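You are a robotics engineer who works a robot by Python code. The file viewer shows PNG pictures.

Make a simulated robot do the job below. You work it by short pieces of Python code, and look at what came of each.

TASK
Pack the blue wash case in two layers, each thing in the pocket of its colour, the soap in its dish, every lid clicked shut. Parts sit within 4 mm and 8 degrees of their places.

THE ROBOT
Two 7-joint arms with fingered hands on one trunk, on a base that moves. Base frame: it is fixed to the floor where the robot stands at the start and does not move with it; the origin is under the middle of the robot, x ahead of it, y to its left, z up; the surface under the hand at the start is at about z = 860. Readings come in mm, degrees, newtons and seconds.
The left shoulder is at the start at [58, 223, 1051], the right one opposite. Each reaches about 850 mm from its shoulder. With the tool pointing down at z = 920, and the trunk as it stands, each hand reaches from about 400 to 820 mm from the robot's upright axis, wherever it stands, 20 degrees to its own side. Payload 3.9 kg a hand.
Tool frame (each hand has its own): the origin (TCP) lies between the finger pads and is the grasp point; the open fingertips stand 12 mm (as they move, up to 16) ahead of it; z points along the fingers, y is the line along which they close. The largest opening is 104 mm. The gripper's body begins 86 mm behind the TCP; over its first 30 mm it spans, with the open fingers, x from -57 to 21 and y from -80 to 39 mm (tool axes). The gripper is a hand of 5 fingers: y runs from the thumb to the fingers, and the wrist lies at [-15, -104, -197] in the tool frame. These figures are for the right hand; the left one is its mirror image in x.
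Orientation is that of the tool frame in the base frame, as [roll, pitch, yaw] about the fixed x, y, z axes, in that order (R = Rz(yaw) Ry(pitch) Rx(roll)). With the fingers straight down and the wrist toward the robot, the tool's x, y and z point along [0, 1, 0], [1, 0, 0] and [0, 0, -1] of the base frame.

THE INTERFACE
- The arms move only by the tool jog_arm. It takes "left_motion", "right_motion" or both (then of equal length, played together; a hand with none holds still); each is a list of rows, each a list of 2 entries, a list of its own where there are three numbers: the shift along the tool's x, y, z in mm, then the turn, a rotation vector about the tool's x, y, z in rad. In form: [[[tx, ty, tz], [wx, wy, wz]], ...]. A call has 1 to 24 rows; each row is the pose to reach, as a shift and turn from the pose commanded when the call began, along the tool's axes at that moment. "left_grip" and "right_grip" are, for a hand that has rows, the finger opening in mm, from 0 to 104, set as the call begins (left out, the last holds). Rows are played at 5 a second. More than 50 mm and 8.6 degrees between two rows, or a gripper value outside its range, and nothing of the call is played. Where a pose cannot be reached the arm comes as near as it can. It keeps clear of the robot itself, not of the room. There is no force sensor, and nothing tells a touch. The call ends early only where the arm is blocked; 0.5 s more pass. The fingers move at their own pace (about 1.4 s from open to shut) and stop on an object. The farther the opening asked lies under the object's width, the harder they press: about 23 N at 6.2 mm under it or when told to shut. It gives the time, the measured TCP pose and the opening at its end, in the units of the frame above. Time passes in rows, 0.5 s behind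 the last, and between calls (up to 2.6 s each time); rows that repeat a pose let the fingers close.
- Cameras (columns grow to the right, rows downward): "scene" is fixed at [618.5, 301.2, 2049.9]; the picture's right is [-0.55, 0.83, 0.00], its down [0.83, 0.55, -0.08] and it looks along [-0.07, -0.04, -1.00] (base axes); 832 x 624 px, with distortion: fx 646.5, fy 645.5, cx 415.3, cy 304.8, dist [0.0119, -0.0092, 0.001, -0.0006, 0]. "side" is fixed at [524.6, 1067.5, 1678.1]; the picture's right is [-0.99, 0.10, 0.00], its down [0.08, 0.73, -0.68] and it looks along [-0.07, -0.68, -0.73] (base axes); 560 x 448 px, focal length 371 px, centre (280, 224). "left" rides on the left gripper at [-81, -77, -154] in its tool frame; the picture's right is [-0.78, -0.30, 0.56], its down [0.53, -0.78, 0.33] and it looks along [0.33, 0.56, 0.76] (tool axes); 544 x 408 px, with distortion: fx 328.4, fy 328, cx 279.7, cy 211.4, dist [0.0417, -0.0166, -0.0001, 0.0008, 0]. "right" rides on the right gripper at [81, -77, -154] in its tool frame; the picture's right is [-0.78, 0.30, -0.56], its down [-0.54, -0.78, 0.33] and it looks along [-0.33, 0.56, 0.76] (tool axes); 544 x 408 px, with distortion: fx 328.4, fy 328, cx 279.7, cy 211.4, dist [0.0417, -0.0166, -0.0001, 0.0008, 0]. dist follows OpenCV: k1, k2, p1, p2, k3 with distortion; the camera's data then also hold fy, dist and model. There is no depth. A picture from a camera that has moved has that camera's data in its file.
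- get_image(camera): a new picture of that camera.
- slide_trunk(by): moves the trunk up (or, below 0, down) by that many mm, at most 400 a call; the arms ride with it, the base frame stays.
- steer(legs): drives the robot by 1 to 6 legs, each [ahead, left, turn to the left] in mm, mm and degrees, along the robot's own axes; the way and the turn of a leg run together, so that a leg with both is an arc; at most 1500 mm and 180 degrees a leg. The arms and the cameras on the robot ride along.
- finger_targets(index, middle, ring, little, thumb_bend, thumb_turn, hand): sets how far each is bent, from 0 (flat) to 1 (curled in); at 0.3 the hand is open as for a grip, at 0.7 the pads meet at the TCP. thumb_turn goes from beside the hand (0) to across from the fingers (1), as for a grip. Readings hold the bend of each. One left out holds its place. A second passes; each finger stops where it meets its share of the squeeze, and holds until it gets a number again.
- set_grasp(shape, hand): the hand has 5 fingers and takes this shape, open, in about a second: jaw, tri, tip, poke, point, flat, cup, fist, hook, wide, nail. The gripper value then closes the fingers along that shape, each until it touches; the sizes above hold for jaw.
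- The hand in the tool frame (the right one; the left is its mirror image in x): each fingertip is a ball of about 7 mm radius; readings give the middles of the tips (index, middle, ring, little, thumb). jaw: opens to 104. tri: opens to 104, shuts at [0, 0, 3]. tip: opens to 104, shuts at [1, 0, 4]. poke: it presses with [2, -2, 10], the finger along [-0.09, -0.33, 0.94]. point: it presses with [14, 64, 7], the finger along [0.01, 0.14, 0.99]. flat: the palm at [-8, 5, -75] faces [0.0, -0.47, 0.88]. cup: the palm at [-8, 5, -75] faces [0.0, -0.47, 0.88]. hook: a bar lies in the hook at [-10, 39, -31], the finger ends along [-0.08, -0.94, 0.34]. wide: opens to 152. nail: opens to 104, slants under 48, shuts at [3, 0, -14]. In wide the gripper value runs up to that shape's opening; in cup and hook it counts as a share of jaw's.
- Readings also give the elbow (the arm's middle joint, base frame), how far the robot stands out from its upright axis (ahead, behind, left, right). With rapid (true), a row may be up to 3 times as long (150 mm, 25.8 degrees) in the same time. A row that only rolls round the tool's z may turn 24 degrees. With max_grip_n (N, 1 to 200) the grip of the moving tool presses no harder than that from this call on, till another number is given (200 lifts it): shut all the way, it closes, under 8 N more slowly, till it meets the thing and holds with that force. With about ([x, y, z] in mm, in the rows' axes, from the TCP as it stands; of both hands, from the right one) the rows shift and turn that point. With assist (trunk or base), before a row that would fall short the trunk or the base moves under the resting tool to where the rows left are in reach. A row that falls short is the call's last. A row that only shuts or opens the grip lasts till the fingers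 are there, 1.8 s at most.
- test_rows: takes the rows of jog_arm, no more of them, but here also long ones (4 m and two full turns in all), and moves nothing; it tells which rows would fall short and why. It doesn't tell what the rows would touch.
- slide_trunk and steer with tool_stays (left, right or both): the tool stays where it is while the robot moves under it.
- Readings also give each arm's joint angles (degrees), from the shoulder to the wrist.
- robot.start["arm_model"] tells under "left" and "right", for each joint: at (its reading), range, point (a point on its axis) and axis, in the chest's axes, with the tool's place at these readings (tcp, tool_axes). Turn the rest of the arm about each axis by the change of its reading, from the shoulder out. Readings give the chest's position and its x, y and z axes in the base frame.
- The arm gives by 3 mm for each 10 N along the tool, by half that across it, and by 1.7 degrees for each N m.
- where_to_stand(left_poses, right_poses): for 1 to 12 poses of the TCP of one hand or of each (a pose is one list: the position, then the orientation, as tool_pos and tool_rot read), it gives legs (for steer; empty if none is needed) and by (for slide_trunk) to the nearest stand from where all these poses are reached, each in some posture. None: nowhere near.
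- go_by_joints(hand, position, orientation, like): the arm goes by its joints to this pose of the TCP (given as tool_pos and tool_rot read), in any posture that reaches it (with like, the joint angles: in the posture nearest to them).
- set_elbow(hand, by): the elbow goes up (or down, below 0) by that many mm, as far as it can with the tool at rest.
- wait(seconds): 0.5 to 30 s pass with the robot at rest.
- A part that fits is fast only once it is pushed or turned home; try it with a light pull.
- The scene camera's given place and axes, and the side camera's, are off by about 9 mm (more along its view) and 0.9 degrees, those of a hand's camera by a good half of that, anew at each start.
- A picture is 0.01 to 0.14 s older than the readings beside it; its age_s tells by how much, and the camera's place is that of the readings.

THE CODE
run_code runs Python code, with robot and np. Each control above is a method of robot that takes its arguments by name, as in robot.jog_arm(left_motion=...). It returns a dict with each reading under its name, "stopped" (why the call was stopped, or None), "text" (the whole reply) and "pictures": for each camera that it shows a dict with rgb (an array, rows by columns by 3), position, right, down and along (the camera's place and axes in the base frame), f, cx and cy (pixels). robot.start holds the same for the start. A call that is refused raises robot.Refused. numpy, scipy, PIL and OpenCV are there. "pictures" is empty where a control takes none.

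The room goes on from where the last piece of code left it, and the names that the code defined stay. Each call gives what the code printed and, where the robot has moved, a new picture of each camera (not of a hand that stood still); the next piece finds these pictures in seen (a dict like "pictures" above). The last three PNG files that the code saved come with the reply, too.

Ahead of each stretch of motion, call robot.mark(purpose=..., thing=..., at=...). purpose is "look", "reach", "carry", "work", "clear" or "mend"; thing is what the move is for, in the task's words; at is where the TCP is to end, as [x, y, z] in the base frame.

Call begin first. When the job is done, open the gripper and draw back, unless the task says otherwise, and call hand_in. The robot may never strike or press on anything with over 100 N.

Request:
begin()

```text
The code runs in /workdir/runs/start0.
clock: 0.0
left_tool_pos: [406.0, 482.5, 1177.7]
left_tool_rot: [-179.9, 0.0, 89.9]
left_gripper_width: 103.7
left_shape: jaw
left_bend: [0.3, 0.3, 0.3, 0.3, 0.3, 0.97]
left_fingertips: [[-5.3, 57.8, 3.1], [11.1, 59.0, 4.5], [27.6, 60.1, -0.2], [42.7, 56.8, -19.3], [0.0, -58.3, 1.6]]
left_joint angles: [16.4, 114.4, 29.4, 86.0, 111.0, -88.5, 7.9]
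left_elbow: [58.4, 517.0, 1199.5]
right_tool_pos: [430.3, 76.4, 1104.2]
right_tool_rot: [-179.9, 0.1, 90.0]
right_gripper_width: 103.6
right_shape: jaw
right_bend: [0.3, 0.3, 0.3, 0.3, 0.3, 0.97]
right_fingertips: [[5.5, 58.1, 2.7], [-10.8, 59.6, 4.2], [-28.0, 58.7, -0.3], [-43.0, 56.9, -18.9], [0.3, -59.0, 1.8]]
right_joint angles: [134.7, 6.1, -80.6, 93.0, -91.4, 99.2, -93.3]
right_elbow: [323.2, -239.4, 1246.1]
trunk travel left (down, up): [-175.0, 216.0]
robot x, y, heading: [-1.7, 3.6, 0.2]
stands out: [506.0, 424.0, 589.0, 292.0]
chest position: [19.6, 2.2, 1057.9]
chest axes: [[0.9859, -0.0004, -0.1675], [0.0, 1.0, -0.0023], [0.1675, 0.0023, 0.9859]]
at 0 s; pictures: scene, right, left, side
```

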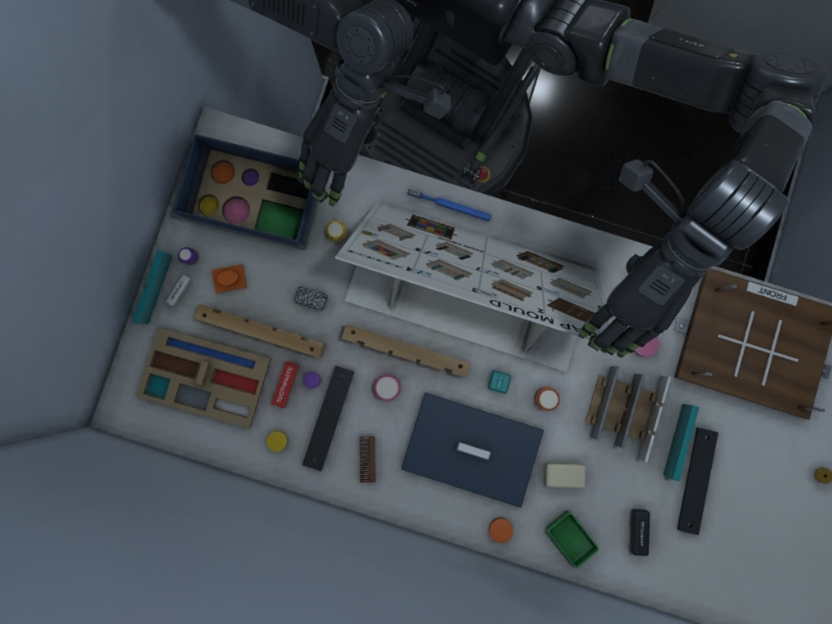

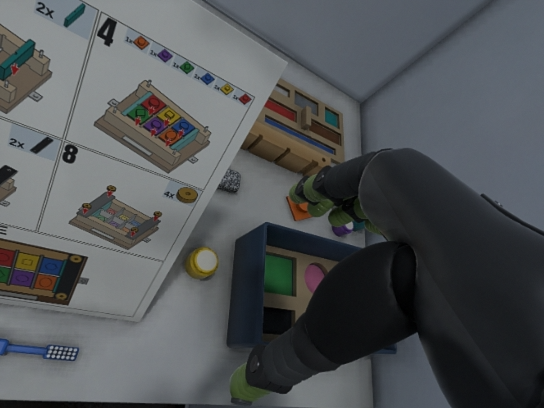

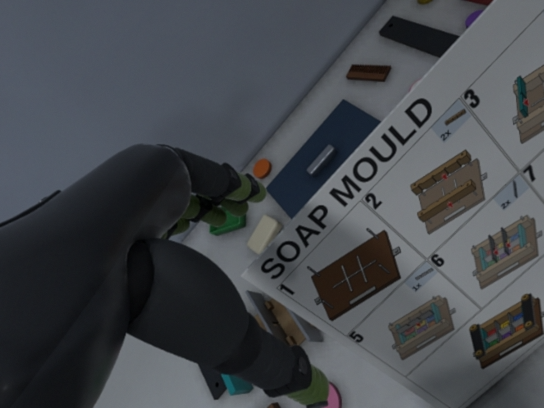

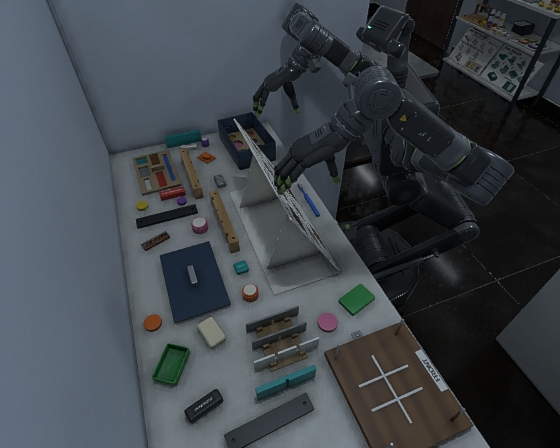

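```python
import cv2, json
from PIL import Image
print(robot.start.keys())
print(robot.start['text'] if 'text' in robot.start else '')
P=robot.start['pictures']
for k,v in P.items():
    print(k,{a:(b if a!='rgb' else b.shape) for a,b in v.items()})
print(json.dumps(robot.start['arm_model'],default=lambda o:np.array(o).tolist()))
def crop(p,x0,y0,x1,y1,s,name,gain=1.5):
    im=p['rgb'] if isinstance(p,dict) else p
    c=im[y0:y1,x0:x1].astype(np.float32)
    c=255*(np.clip(c/255*gain,0,1))**0.8
    c=cv2.resize(c,None,fx=s,fy=s,interpolation=cv2.INTER_CUBIC)
    Image.fromarray(np.clip(c,0,255).astype(np.uint8)).save(name)
crop(P['scene'],110,100,400,330,4,'a.png')
crop(P['scene'],110,290,420,520,4,'b.png')
crop(P['scene'],380,330,720,590,4,'c.png')
```

```text
dict_keys(['stopped', 'text', 'clock', 'left_tool_pos', 'left_tool_rot', 'left_gripper_width', 'left_shape', 'left_bend', 'left_fingertips', 'left_joint angles', 'left_elbow', 'right_tool_pos', 'right_tool_rot', 'right_gripper_width', 'right_shape', 'right_bend', 'right_fingertips', 'right_joint angles', 'right_elbow', 'trunk travel left (down, up)', 'robot x, y, heading', 'stands out', 'chest position', 'chest axes', 'pictures', 'arm_model'])
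clock: 0.0
left_tool_pos: [406.0, 482.5, 1177.7]
left_tool_rot: [-179.9, 0.0, 89.9]
left_gripper_width: 103.7
left_shape: jaw
left_bend: [0.3, 0.3, 0.3, 0.3, 0.3, 0.97]
left_fingertips: [[-5.3, 57.8, 3.1], [11.1, 59.0, 4.5], [27.6, 60.1, -0.2], [42.7, 56.8, -19.3], [0.0, -58.3, 1.6]]
left_joint angles: [16.4, 114.4, 29.4, 86.0, 111.0, -88.5, 7.9]
left_elbow: [58.4, 517.0, 1199.5]
right_tool_pos: [430.3, 76.4, 1104.2]
right_tool_rot: [-179.9, 0.1, 90.0]
right_gripper_width: 103.6
right_shape: jaw
right_bend: [0.3, 0.3, 0.3, 0.3, 0.3, 0.97]
right_fingertips: [[5.5, 58.1, 2.7], [-10.8, 59.6, 4.2], [-28.0, 58.7, -0.3], [-43.0, 56.9, -18.9], [0.3, -59.0, 1.8]]
right_joint angles: [134.7, 6.1, -80.6, 93.0, -91.4, 99.2, -93.3]
right_elbow: [323.2, -239.4, 1246.1]
trunk travel left (down, up): [-175.0, 216.0]
robot x, y, heading: [-1.7, 3.6, 0.2]
stands out: [506.0, 424.0, 589.0, 292.0]
chest position: [19.6, 2.2, 1057.9]
chest axes: [[0.9859, -0.0004, -0.1675], [0.0, 1.0, -0.0023], [0.1675, 0.0023, 0.9859]]
scene {'position': array([ 618.5,  301.2, 2049.9]), 'right': array([-0.5523,  0.8337,  0.    ]), 'down': array([ 0.831 ,  0.5505, -0.0804]), 'along': array([-0.0671, -0.0444, -0.9968]), 'f': 646.5, 'cx': 415.3, 'cy': 304.8, 'fy': 645.5, 'dist': array([ 0.0119, -0.0092,  0.001 , -0.0006,  0.    ]), 'model': 'radial', 'age_s': 0.091, 'rgb': (624, 832, 3)}
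right {'position': array([ 352.2,  156.9, 1257.8]), 'right': array([ 0.297 , -0.7755,  0.5571]), 'down': array([-0.7774, -0.5352, -0.3305]), 'along': array([ 0.5544, -0.335 , -0.7619]), 'f': 328.4, 'cx': 279.7, 'cy': 211.4, 'fy': 328.0, 'dist': array([ 0.0417, -0.0166, -0.0001,  0.0008,  0.    ]), 'model': 'radial', 'age_s': 0.039, 'rgb': (408, 544, 3)}
left {'position': array([ 329.2,  401.4, 1332.3]), 'right': array([-0.2972, -0.7765, -0.5555]), 'down': array([-0.7764,  0.5352, -0.3328]), 'along': array([ 0.5557,  0.3324, -0.7621]), 'f': 328.4, 'cx': 279.7, 'cy': 211.4, 'fy': 328.0, 'dist': array([ 0.0417, -0.0166, -0.0001,  0.0008,  0.    ]), 'model': 'radial', 'age_s': 0.033, 'rgb': (408, 544, 3)}
side {'position': array([ 524.6, 1067.5, 1678.1]), 'right': array([-0.9947,  0.1029,  0.    ]), 'down': array([ 0.0753,  0.7278, -0.6816]), 'along': array([-0.0702, -0.678 , -0.7317]), 'f': 370.9, 'cx': 280.0, 'cy': 224.0, 'age_s': 0.095, 'rgb': (448, 560, 3)}
{"left": {"at": [16.4, 114.37, 29.39, 85.99, 111.01, -88.47, 7.92], "range": [[-66.0, 170.0], [-23.0, 147.0], [-147.0, 147.0], [2.0, 144.0], [-164.0, 164.0], [-115.0, 115.0], [-172.0, 172.0]], "point": [[38.9, 151.1, 0.8], [38.8, 220.6, 1.0], [27.3, 310.0, 40.1], [14.6, 514.6, 144.8], [79.0, 519.5, 219.7], [222.7, 490.8, 363.9], [262.7, 491.0, 326.1]], "axis": [[0.0004, -1.0, -0.0023], [0.9591, -0.0003, 0.2832], [0.1172, -0.9099, -0.3978], [0.6952, 0.3612, -0.6214], [-0.6992, 0.1396, -0.7011], [-0.0939, -0.9902, -0.1036], [-0.7271, -0.0029, 0.6866]], "slides": [false, false, false, false, false, false, false], "tcp": [358.8, 476.5, 186.8], "tool_axes": [[-0.0007, 1.0, 0.0034], [0.9859, 0.0002, 0.1675], [0.1675, 0.0035, -0.9859]]}, "right": {"at": [134.69, 6.11, -80.59, 93.04, -91.36, 99.22, -93.31], "range": [[-66.0,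 170.0], [-23.0, 147.0], [-147.0, 147.0], [2.0, 144.0], [-164.0, 164.0], [-115.0, 115.0], [-172.0, 172.0]], "point": [[39.0, -156.0, 0.1], [39.0, -225.5, 0.0], [108.4, -236.1, 68.7], [269.6, -241.2, 233.0], [276.0, -147.0, 262.2], [259.9, 55.5, 294.1], [299.9, 55.7, 256.3]], "axis": [[0.0004, -1.0, -0.0023], [0.7039, 0.0019, -0.7103], [0.7063, -0.1077, 0.6997], [-0.7068, -0.1645, 0.6881], [-0.0784, 0.9848, 0.1549], [-0.6861, 0.0595, -0.7251], [0.7265, 0.0033, -0.6872]], "slides": [false, false, false, false, false, false, false], "tcp": [395.8, 71.3, 117.0], "tool_axes": [[-0.0011, 1.0, 0.0035], [0.986, 0.0005, 0.1667], [0.1666, 0.0037, -0.986]]}}
at 0 s; pictures: a.png, b.png, c.png
```

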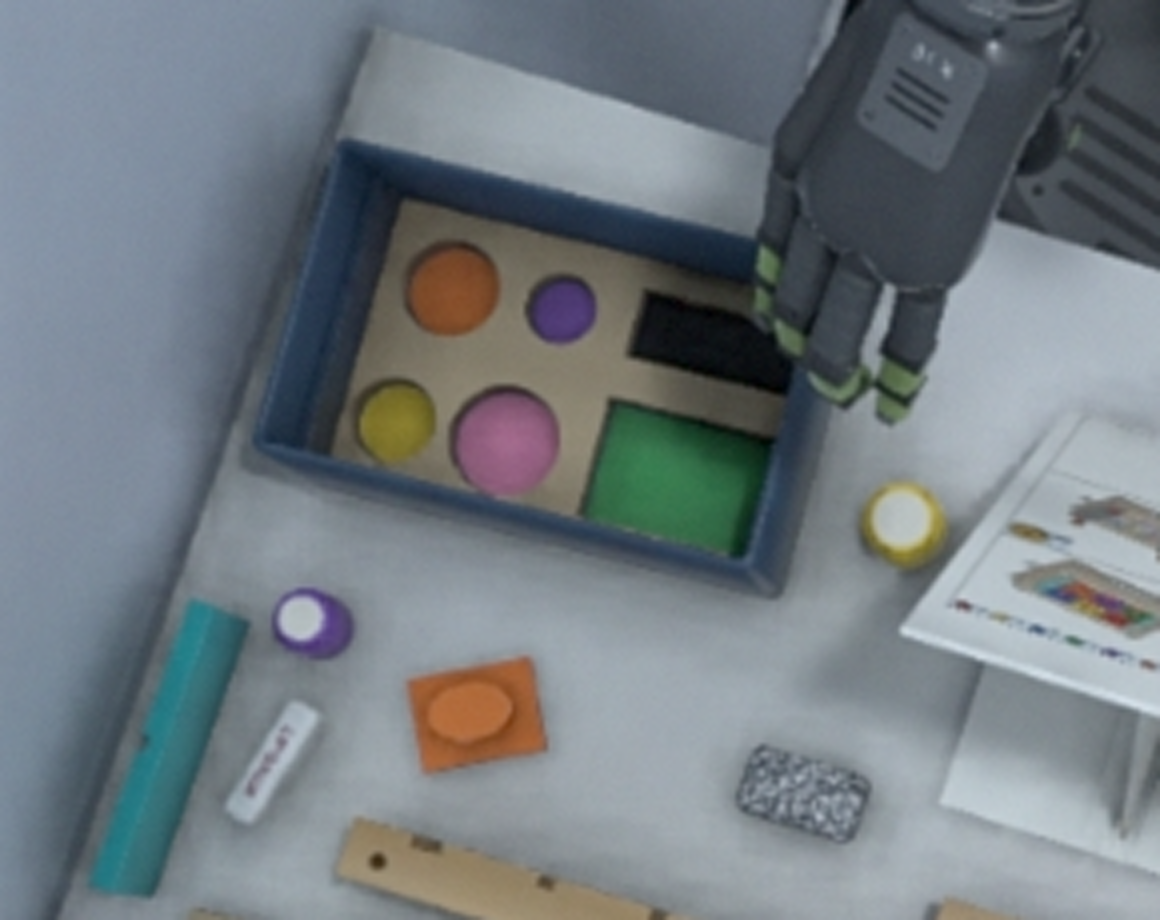

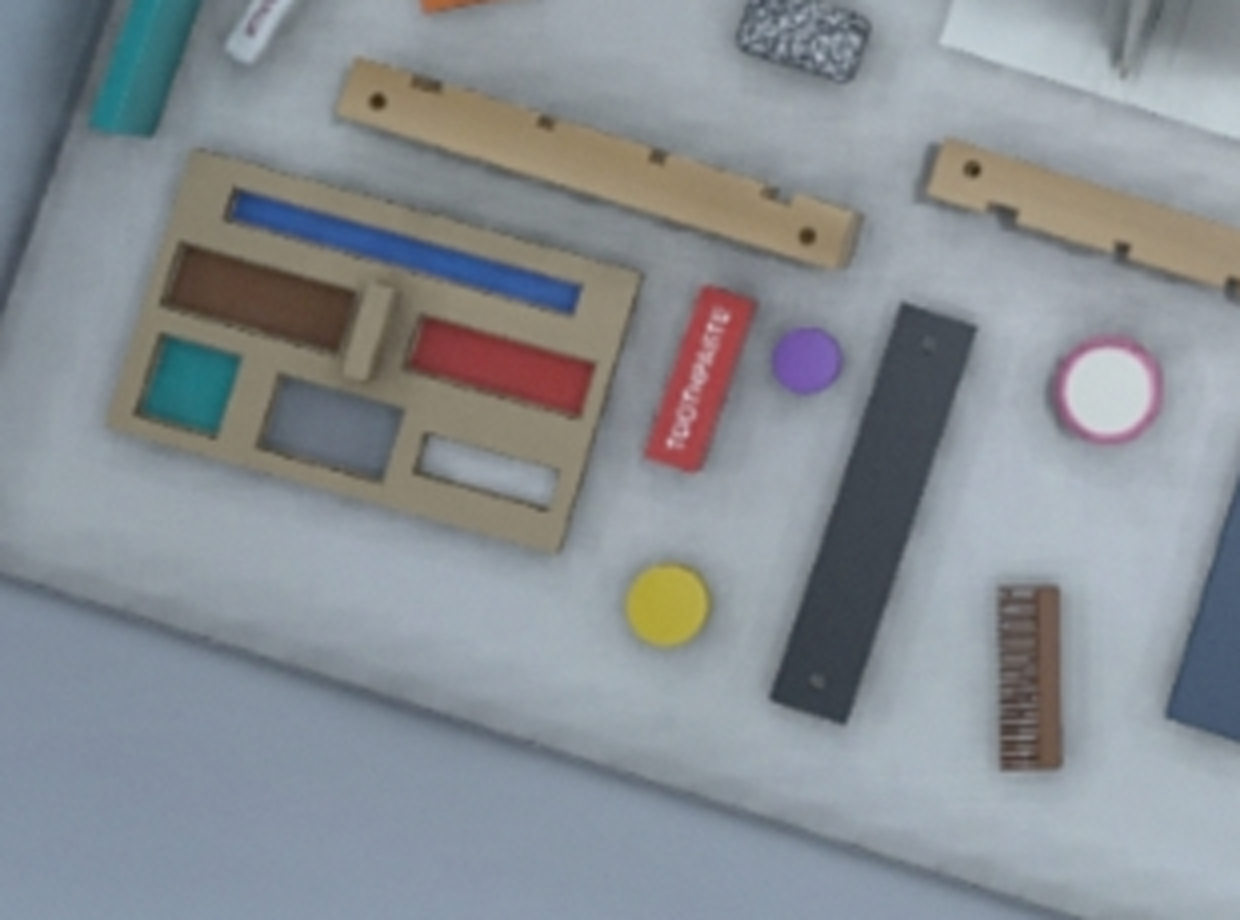

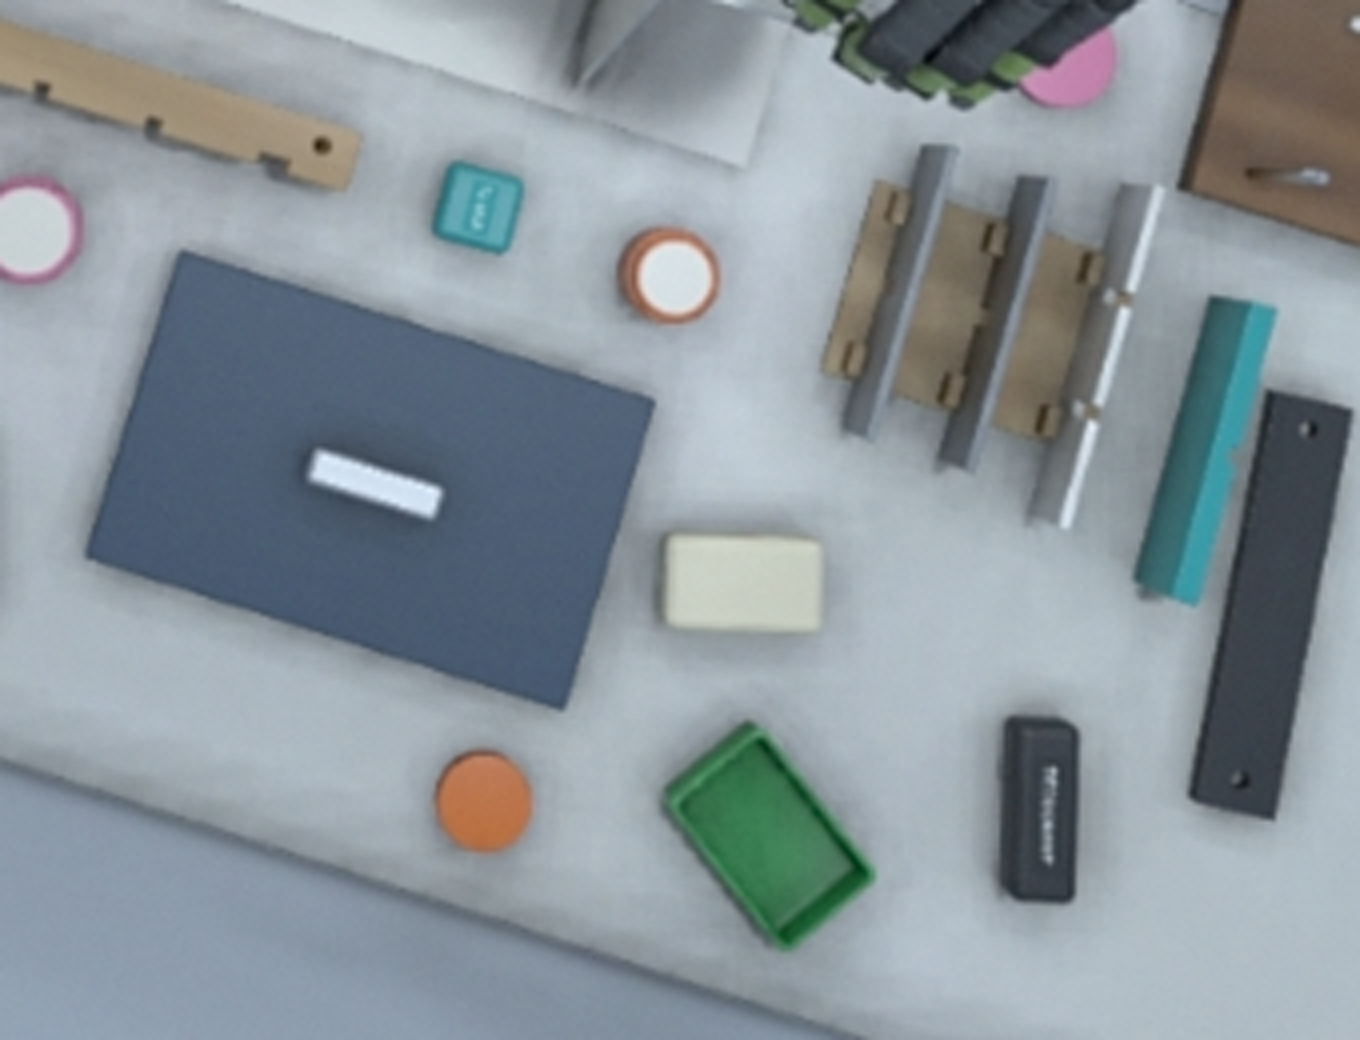

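```python
crop(P['side'],100,100,330,290,5,'a.png',1.7)
crop(P['side'],130,230,400,448,5,'b.png',1.7)
crop(P['right'],160,60,420,380,4,'c.png',1.7)
```

```text
at 0 s; pictures: a.png, b.png, c.png
```

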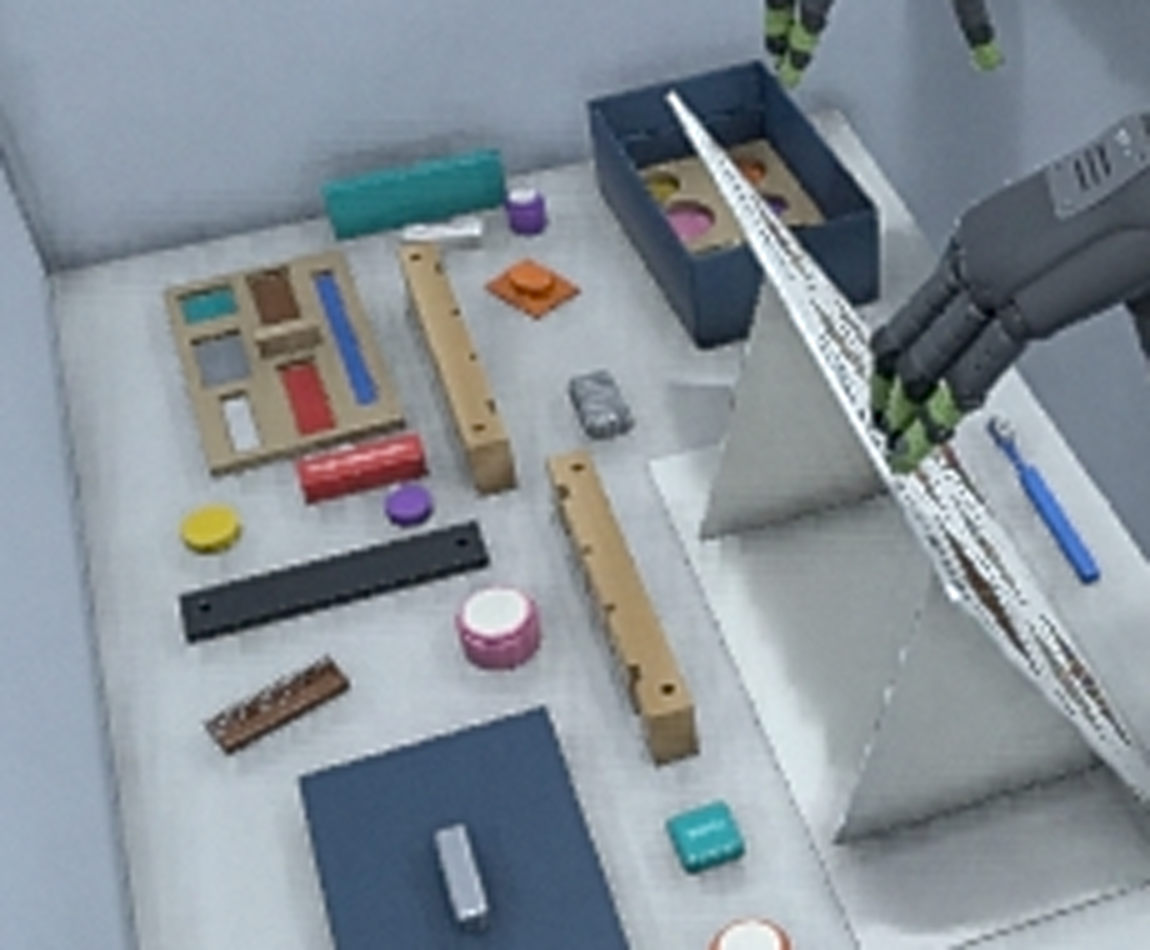

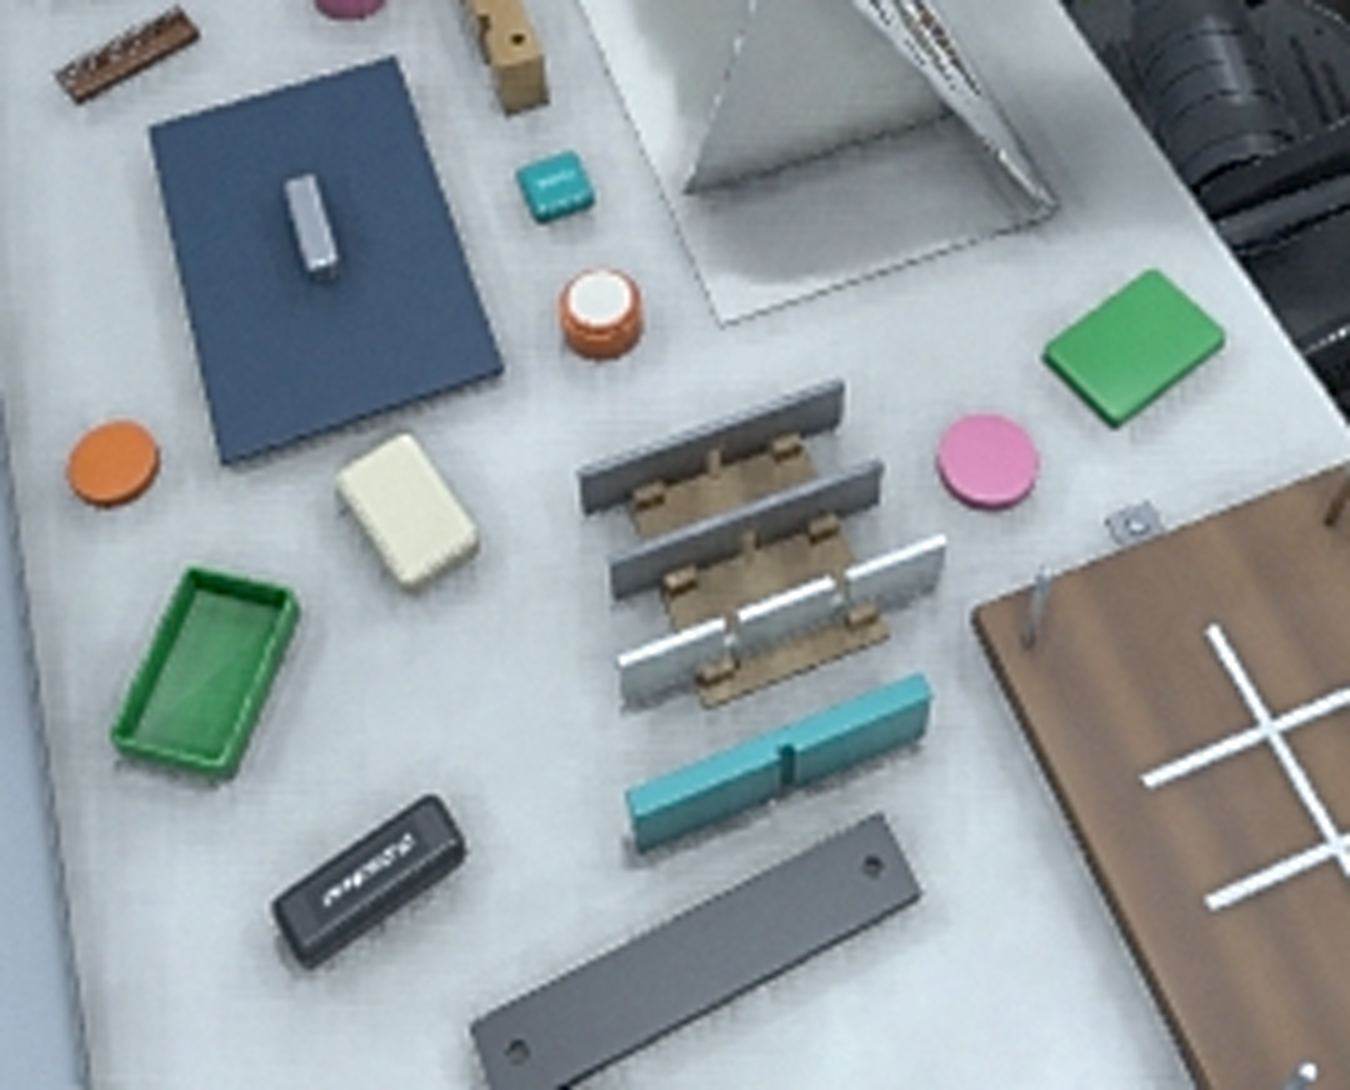

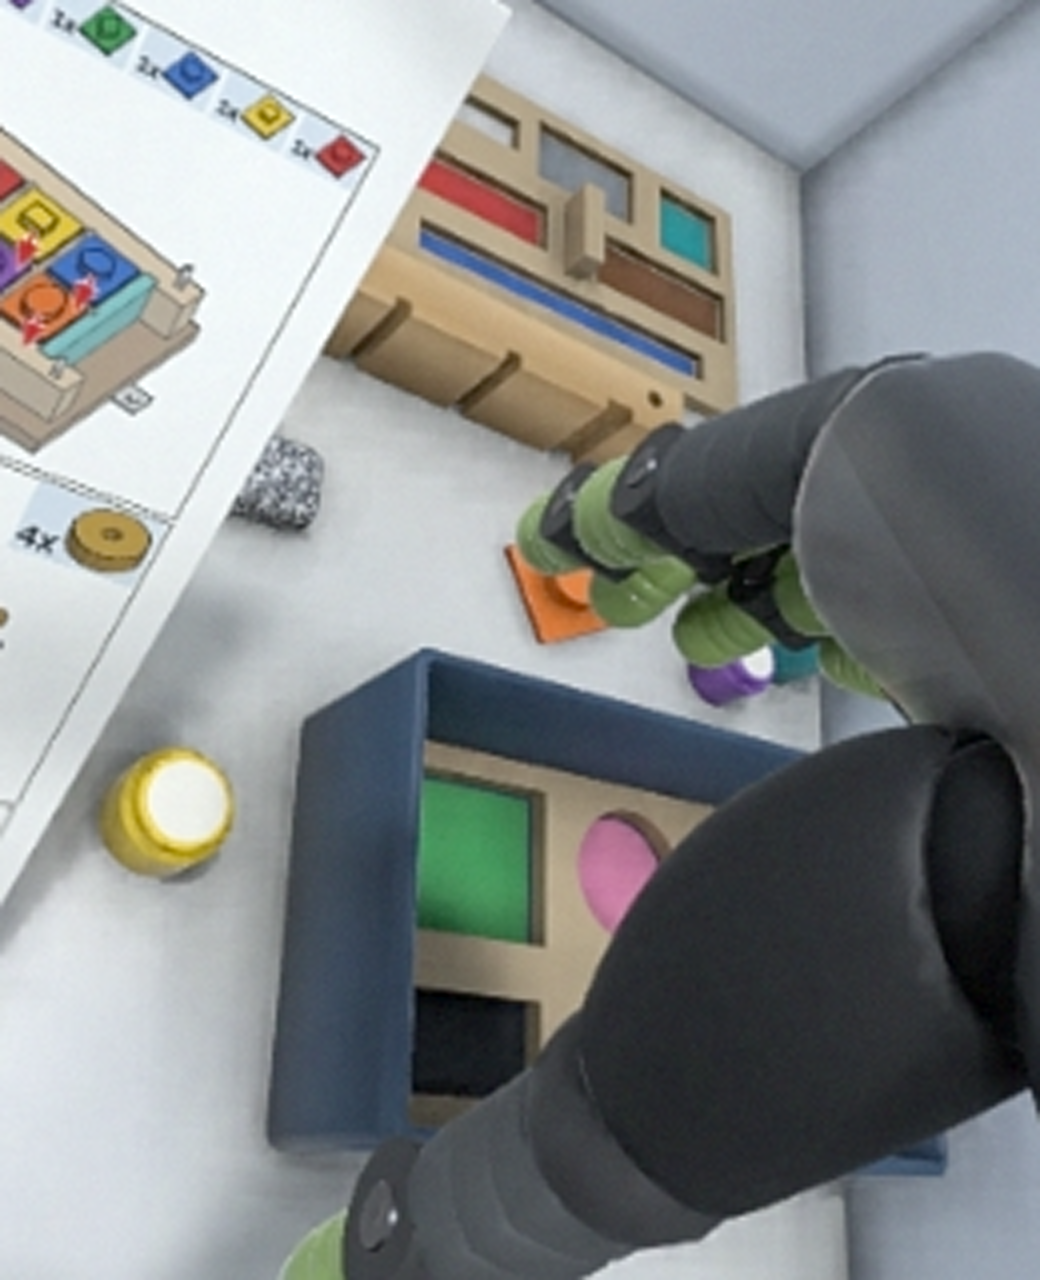

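```python
from scipy.spatial.transform import Rotation as Rot
from scipy.optimize import least_squares
np.set_printoptions(precision=1,suppress=True,linewidth=160)
def camK(p):
    K=np.array([[p['f'],0,p['cx']],[0,p.get('fy',p['f']),p['cy']],[0,0,1.]])
    d=np.array(p.get('dist',np.zeros(5)),float)
    return K,d
def camR(p):
    R=np.array([p['right'],p['down'],p['along']],float)
    u,s,vt=np.linalg.svd(R); return u@vt
def proj(p,X):
    X=np.atleast_2d(np.array(X,float)); K,d=camK(p)
    Xc=(X-p['position'])@camR(p).T
    x=Xc[:,0]/Xc[:,2]; y=Xc[:,1]/Xc[:,2]; r2=x*x+y*y
    r2c=np.minimum(r2,2.0)
    k=1+d[0]*r2c+d[1]*r2c**2+d[4]*r2c**3
    xd=x*k+2*d[2]*x*y+d[3]*(r2+2*x*x); yd=y*k+d[2]*(r2+2*y*y)+2*d[3]*x*y
    return np.stack([K[0,0]*xd+K[0,2],K[1,1]*yd+K[1,2]],1)
def ray(p,uv):
    K,d=camK(p); uv=np.atleast_2d(np.array(uv,float))
    n=cv2.undistortPoints(uv.reshape(-1,1,2),K,d).reshape(-1,2)
    v=np.c_[n,np.ones(len(n))]@camR(p)
    return v/np.linalg.norm(v,axis=1,keepdims=True)
def onz(p,uv,z):
    v=ray(p,uv); t=(z-p['position'][2])/v[:,2]
    return p['position']+v*t[:,None]
def tri(obs):
    A=np.zeros((3,3));b=np.zeros(3)
    for p,uv in obs:
        v=ray(p,uv)[0]; M=np.eye(3)-np.outer(v,v); A+=M;b+=M@p['position']
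    X=np.linalg.solve(A,b)
    return X,[np.linalg.norm(proj(p,X)[0]-uv) for p,uv in obs]
def avg(cam,n=6):
    L=[]
    for i in range(n):
        r=robot.get_image(camera=cam)
        p=r['pictures'][cam] if 'pictures' in r else r
        L.append(p['rgb'].astype(np.float32))
    q=dict(p); q['rgb']=np.mean(L,0); return q
r=robot.get_image(camera='scene'); print(r.keys(), r.get('text'))
S0=avg('scene',8); D0=avg('side',8); R0=avg('right',4); L0=avg('left',4)
def ortho(p,z,x0,x1,y0,y1,s,name=None,gain=1.5,grid=50,marks=[]):
    # picture up = +x, left = +y
    W=int((y1-y0)*s);H=int((x1-x0)*s)
    yy,xx=np.meshgrid(y1-(np.arange(W)+.5)/s,x1-(np.arange(H)+.5)/s)
    uv=proj(p,np.c_[xx.ravel(),yy.ravel(),np.full(xx.size,z)]).astype(np.float32)
    im=cv2.remap(p['rgb'].astype(np.float32),uv[:,0].reshape(H,W),uv[:,1].reshape(H,W),cv2.INTER_CUBIC)
    im=np.clip(255*np.clip(im/255*gain,0,1)**0.8,0,255).astype(np.uint8).copy()
    if grid:
        for x in range(int(np.ceil(x0/grid))*grid,int(x1),grid):
            v=int((x1-x)*s); cv2.line(im,(0,v),(12,v),(255,0,0),1); cv2.putText(im,str(x),(14,v+4),0,0.4,(255,0,0),1)
            for y in range(int(np.ceil(y0/grid))*grid,int(y1),grid):
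                cv2.circle(im,(int((y1-y)*s),v),1,(255,0,0),-1)
        for y in range(int(np.ceil(y0/grid))*grid,int(y1),grid):
            u=int((y1-y)*s); cv2.line(im,(u,0),(u,12),(255,0,0),1); cv2.putText(im,str(y),(u-12,24),0,0.4,(255,0,0),1)
    for m in marks:
        cv2.drawMarker(im,(int((y1-m[1])*s),int((x1-m[0])*s)),(0,255,255),cv2.MARKER_CROSS,10,1)
    if name: Image.fromarray(im).save(name)
    return im
_=ortho(S0,860,50,1250,-350,1050,1,'a.png')
```

```text
dict_keys(['stopped', 'text', 'taken', 'pictures']) taken
at 0 s; pictures: a.png
```

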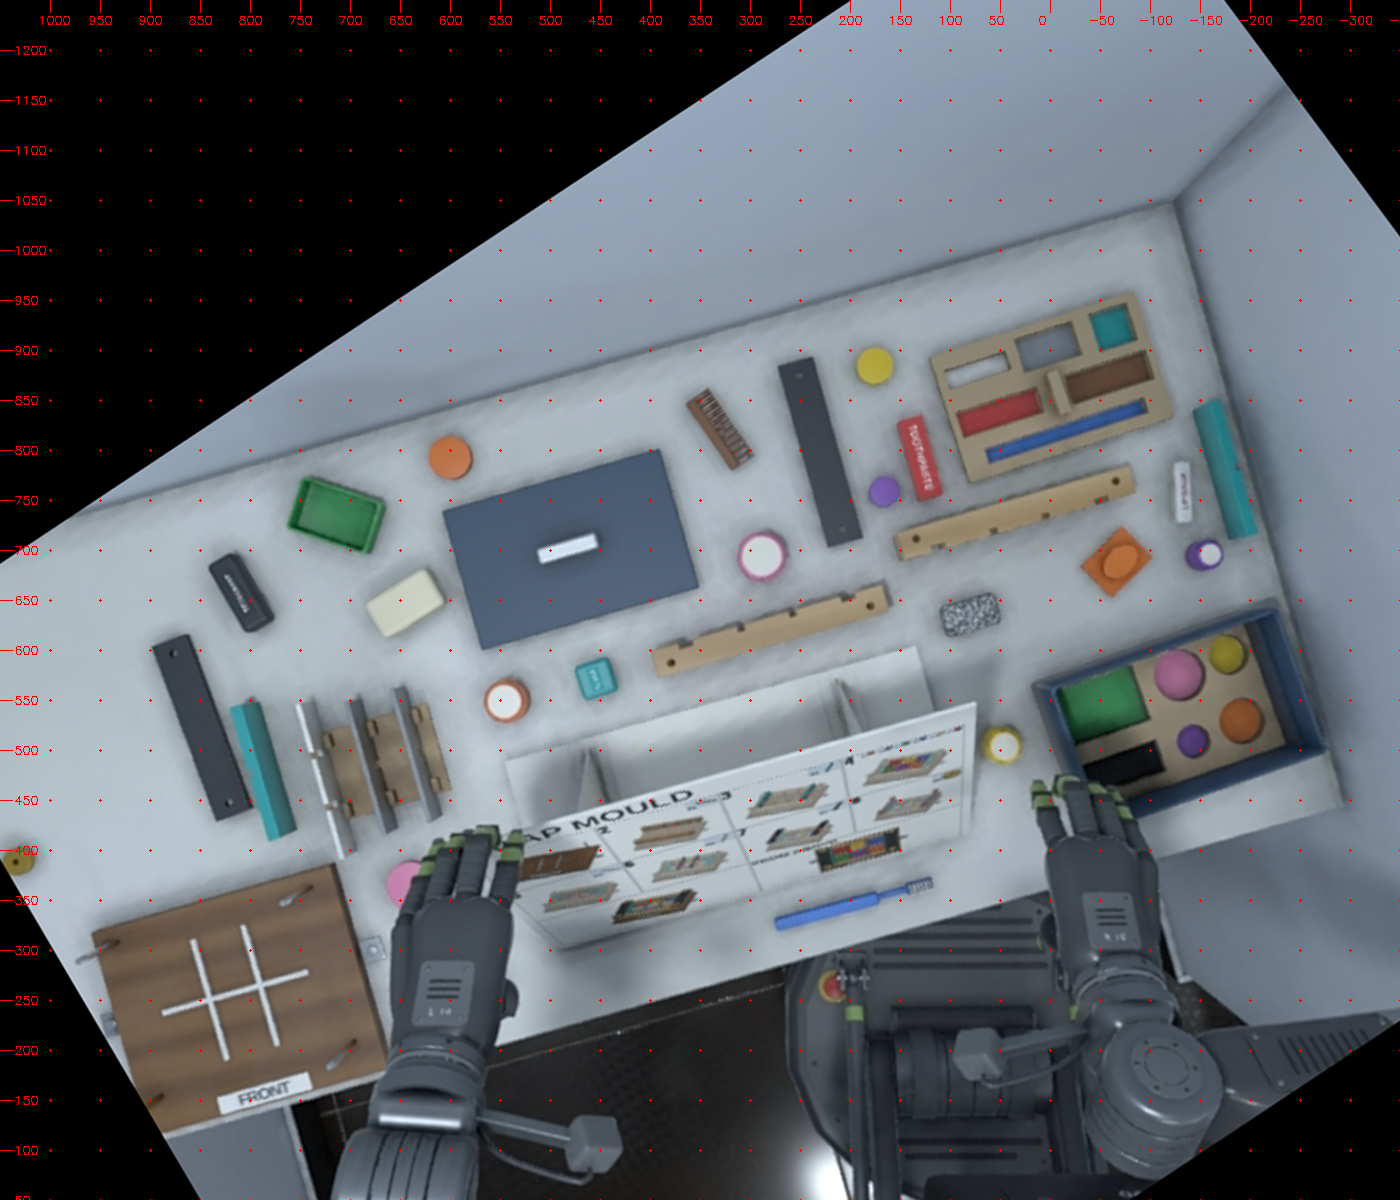

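```python
import time
crop(S0,0,0,560,260,2.5,'a.png',2.2)
crop(D0,200,0,560,330,3.5,'b.png',2.4)
crop(S0,420,0,832,380,3,'c.png',2.4)
r=robot.test_rows(right_motion=[[[0,0,-20],[0,0,0]]]); print(r)
```

```text
{'stopped': None, 'text': 'every row is in reach\nright fingertips at the last pose, as now bent (base frame): [[487.0, 81.0, 1123.0], [488.0, 64.0, 1122.0], [488.0, 47.0, 1126.0], [486.0, 32.0, 1145.0], [370.0, 75.0, 1124.0]]', 'every row is in reach': '', 'right fingertips at the last pose, as now bent (base frame)': [[487.0, 81.0, 1123.0], [488.0, 64.0, 1122.0], [488.0, 47.0, 1126.0], [486.0, 32.0, 1145.0], [370.0, 75.0, 1124.0]], 'pictures': {}}
at 0 s; pictures: scene, side, a.png, b.png, c.png
```

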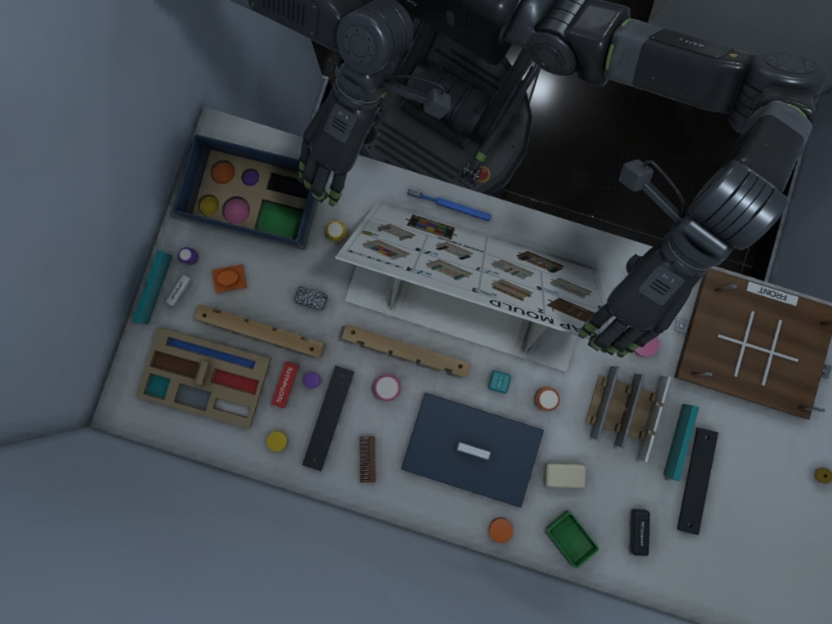

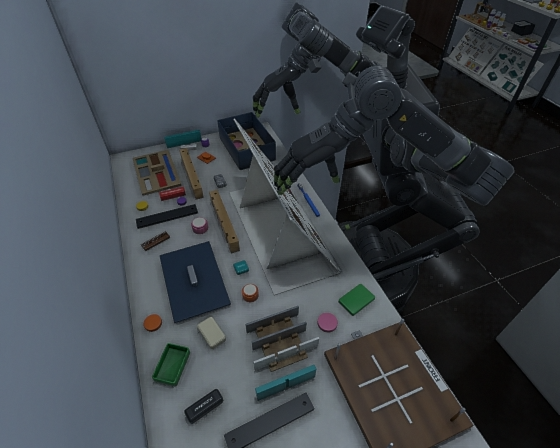

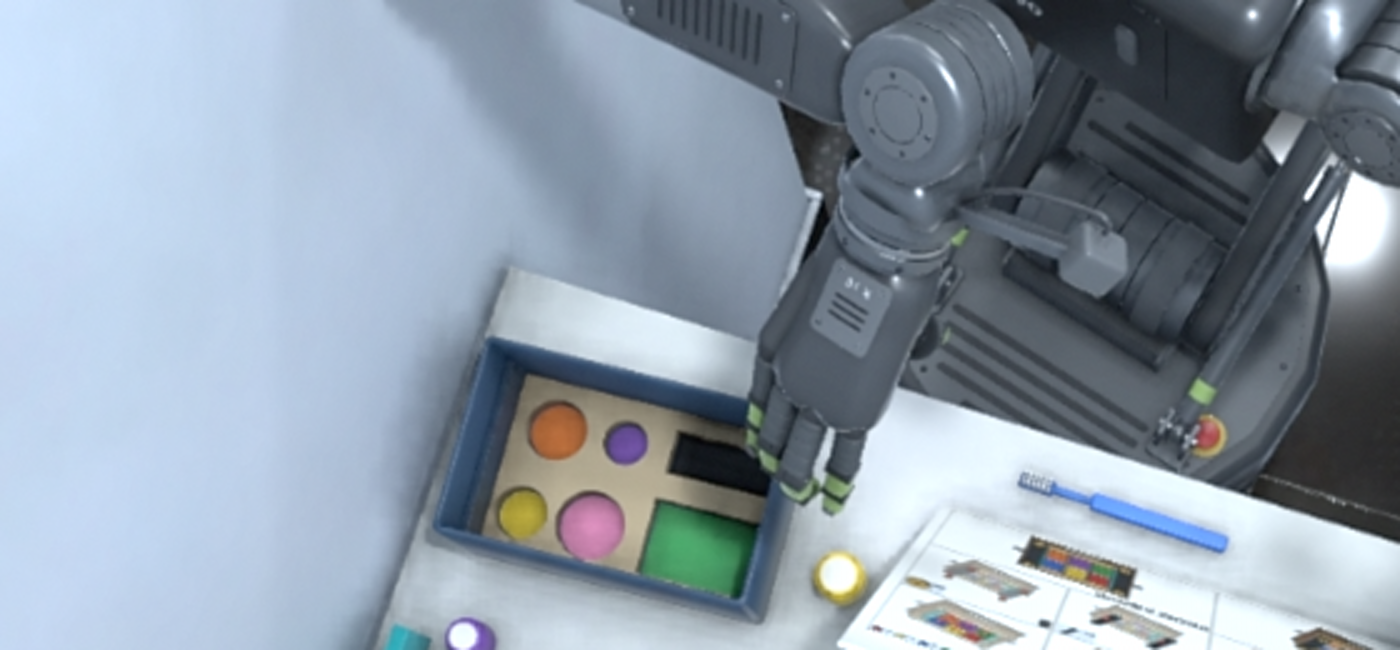

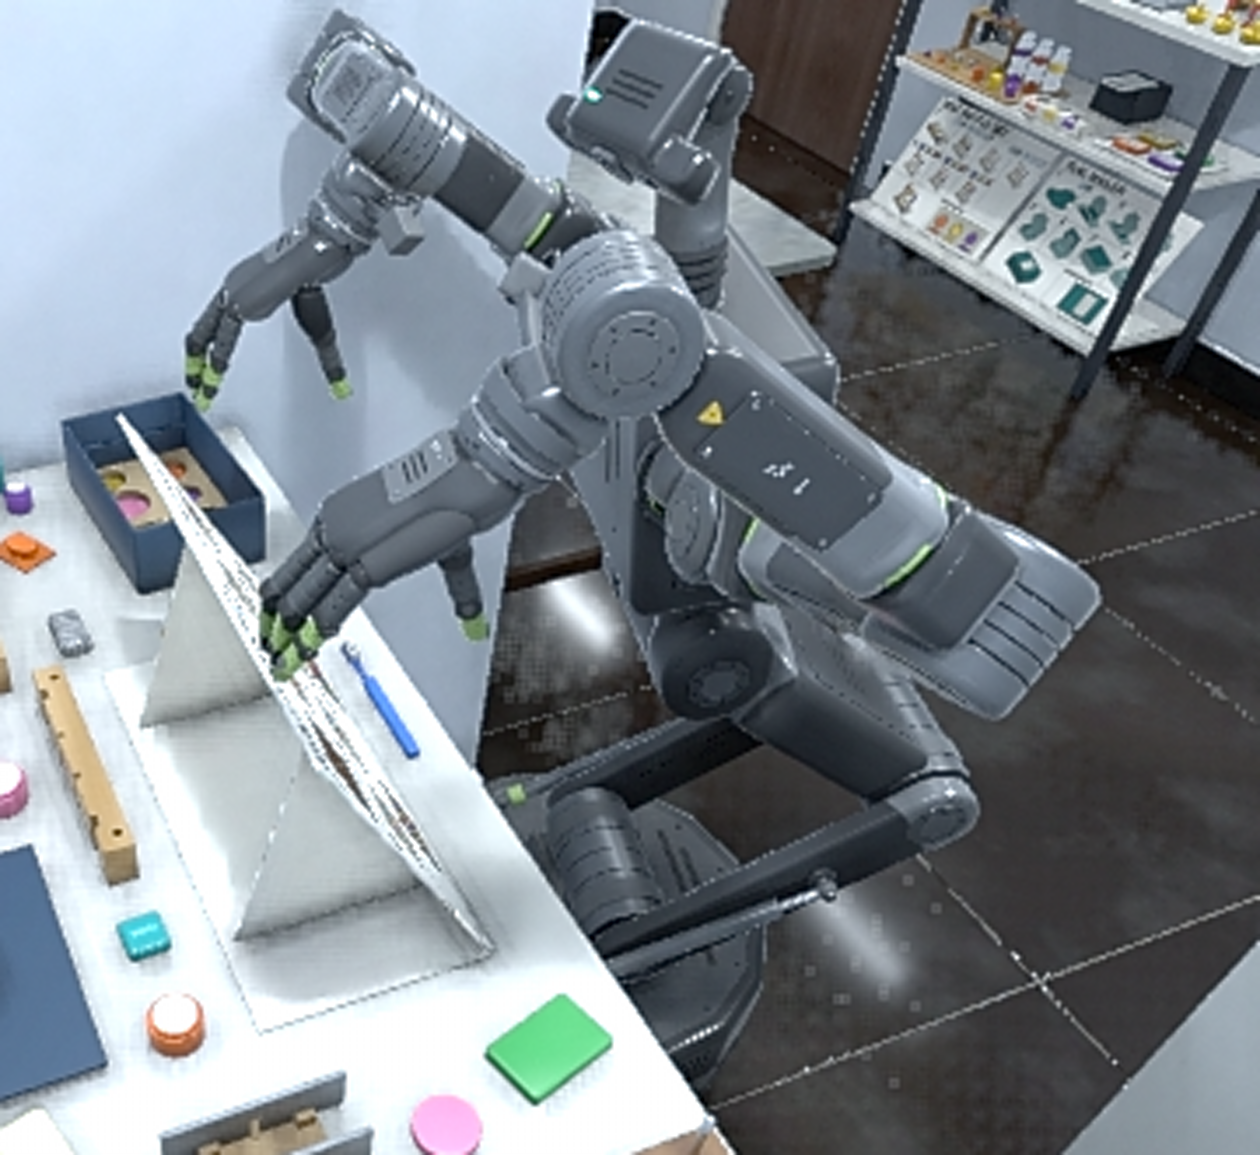

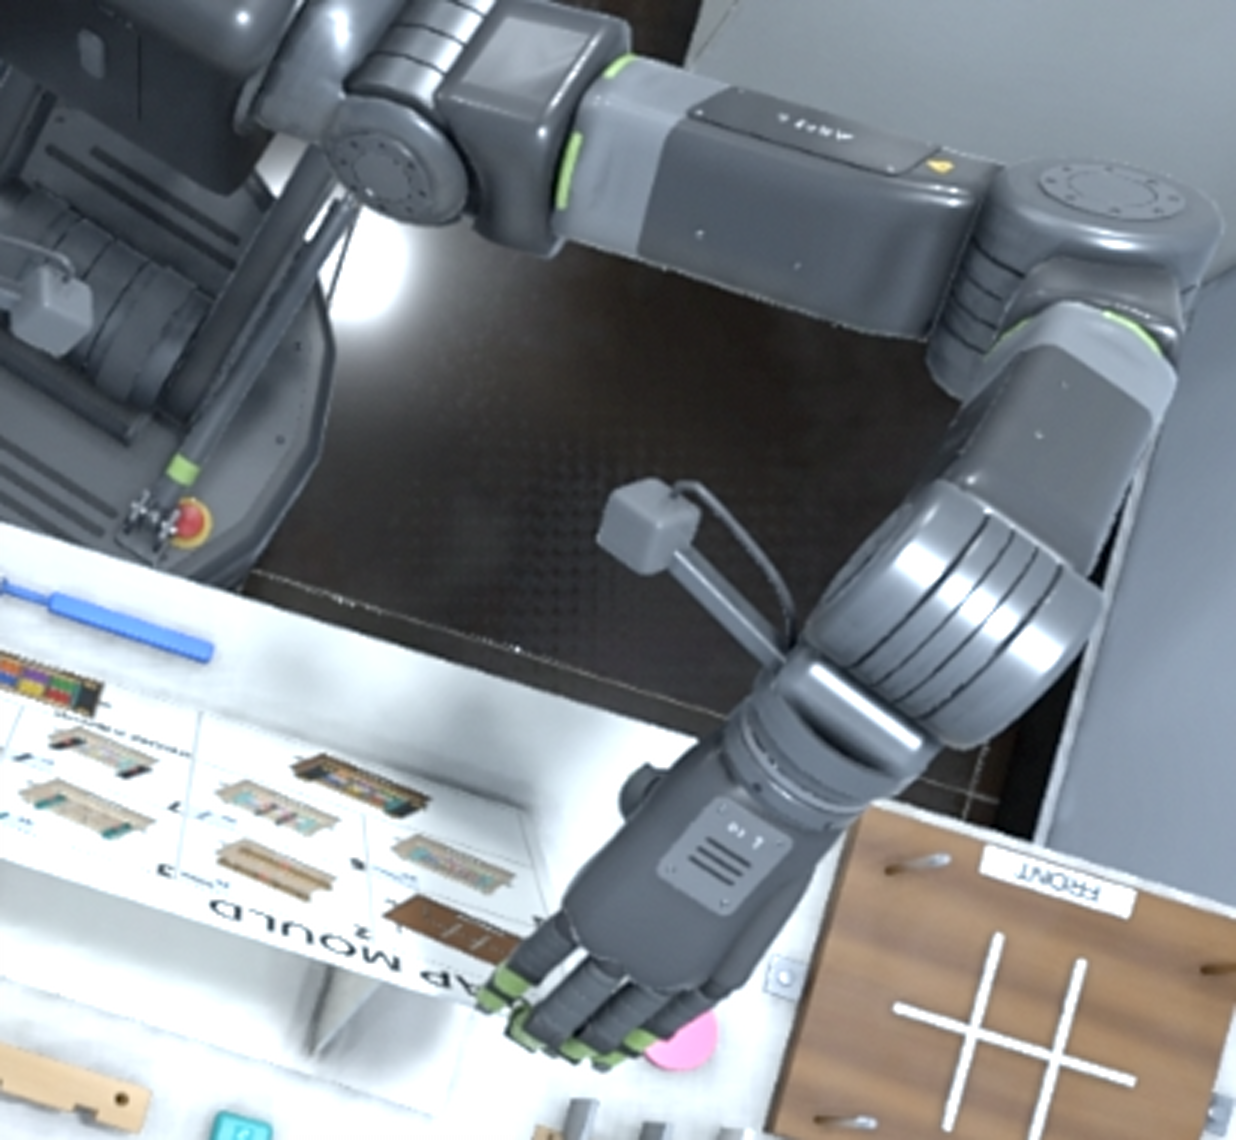

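```python
TH=np.radians(16.0)
def uvT(X):
    X=np.atleast_2d(X); c,s=np.cos(TH),np.sin(TH)
    return np.c_[X[:,0]*c+X[:,1]*s,-X[:,0]*s+X[:,1]*c,X[:,2]]
print('rwall skirting end',uvT(onz(S0,[[327,78],[316,108]],80)),uvT(onz(S0,[[327,78]],0)))
print('lwall',uvT(onz(S0,[[767,280],[797,163]],80)))
print('table corners',uvT(onz(S0,[[205,108],[91,428],[660,243],[590,610]],860)))
print('cab side',uvT(onz(D0,[[495,341],[560,396],[560,270]],0)),uvT(onz(D0,[[495,341],[560,396],[560,270]],900)))
print('cab scene',uvT(onz(S0,[[648,22],[655,0],[832,88]],0)),uvT(onz(S0,[[648,22],[655,0],[832,88]],900)))
print('base outline', onz(S0,[[502,192],[527,155],[531,113],[525,85],[365,137],[485,174]],250))
crop(D0,380,200,560,448,4,'a.png',2.4)
crop(S0,620,0,832,300,4,'b.png',2.4)
crop(L0,0,0,544,408,2.3,'c.png',2.0)
```

```text
rwall skirting end [[ -73.8 -409.    80. ]
 [  28.9 -411.7   80. ]] [[-104.3 -430.4    0. ]]
lwall [[ 128.5 1074.8   80. ]
 [-253.8 1068.6   80. ]]
table corners [[ 349.  -401.2  860. ]
 [ 976.5 -402.6  860. ]
 [ 338.7  489.3  860. ]
 [1010.9  549.3  860. ]]
cab side [[ -453.    523.6     0. ]
 [ -527.8   824.      0. ]
 [-1094.7   333.6     0. ]] [[218.2 715.6 900. ]
 [183.5 854.9 900. ]
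 [-79.3 627.5 900. ]]
cab scene [[-603.8  518.4    0. ]
 [-683.5  519.7    0. ]
 [-568.4 1151.9    0. ]] [[-41.2 343.1 900. ]
 [-85.9 343.8 900. ]
 [-21.4 698.4 900. ]]
base outline [[  94.   248.5  250. ]
 [ -35.4  249.5  250. ]
 [-145.2  192.5  250. ]
 [-205.3  133.4  250. ]
 [ 175.6 -164.1  250. ]
 [  76.9  179.9  250. ]]
at 0 s; pictures: a.png, b.png, c.png
```

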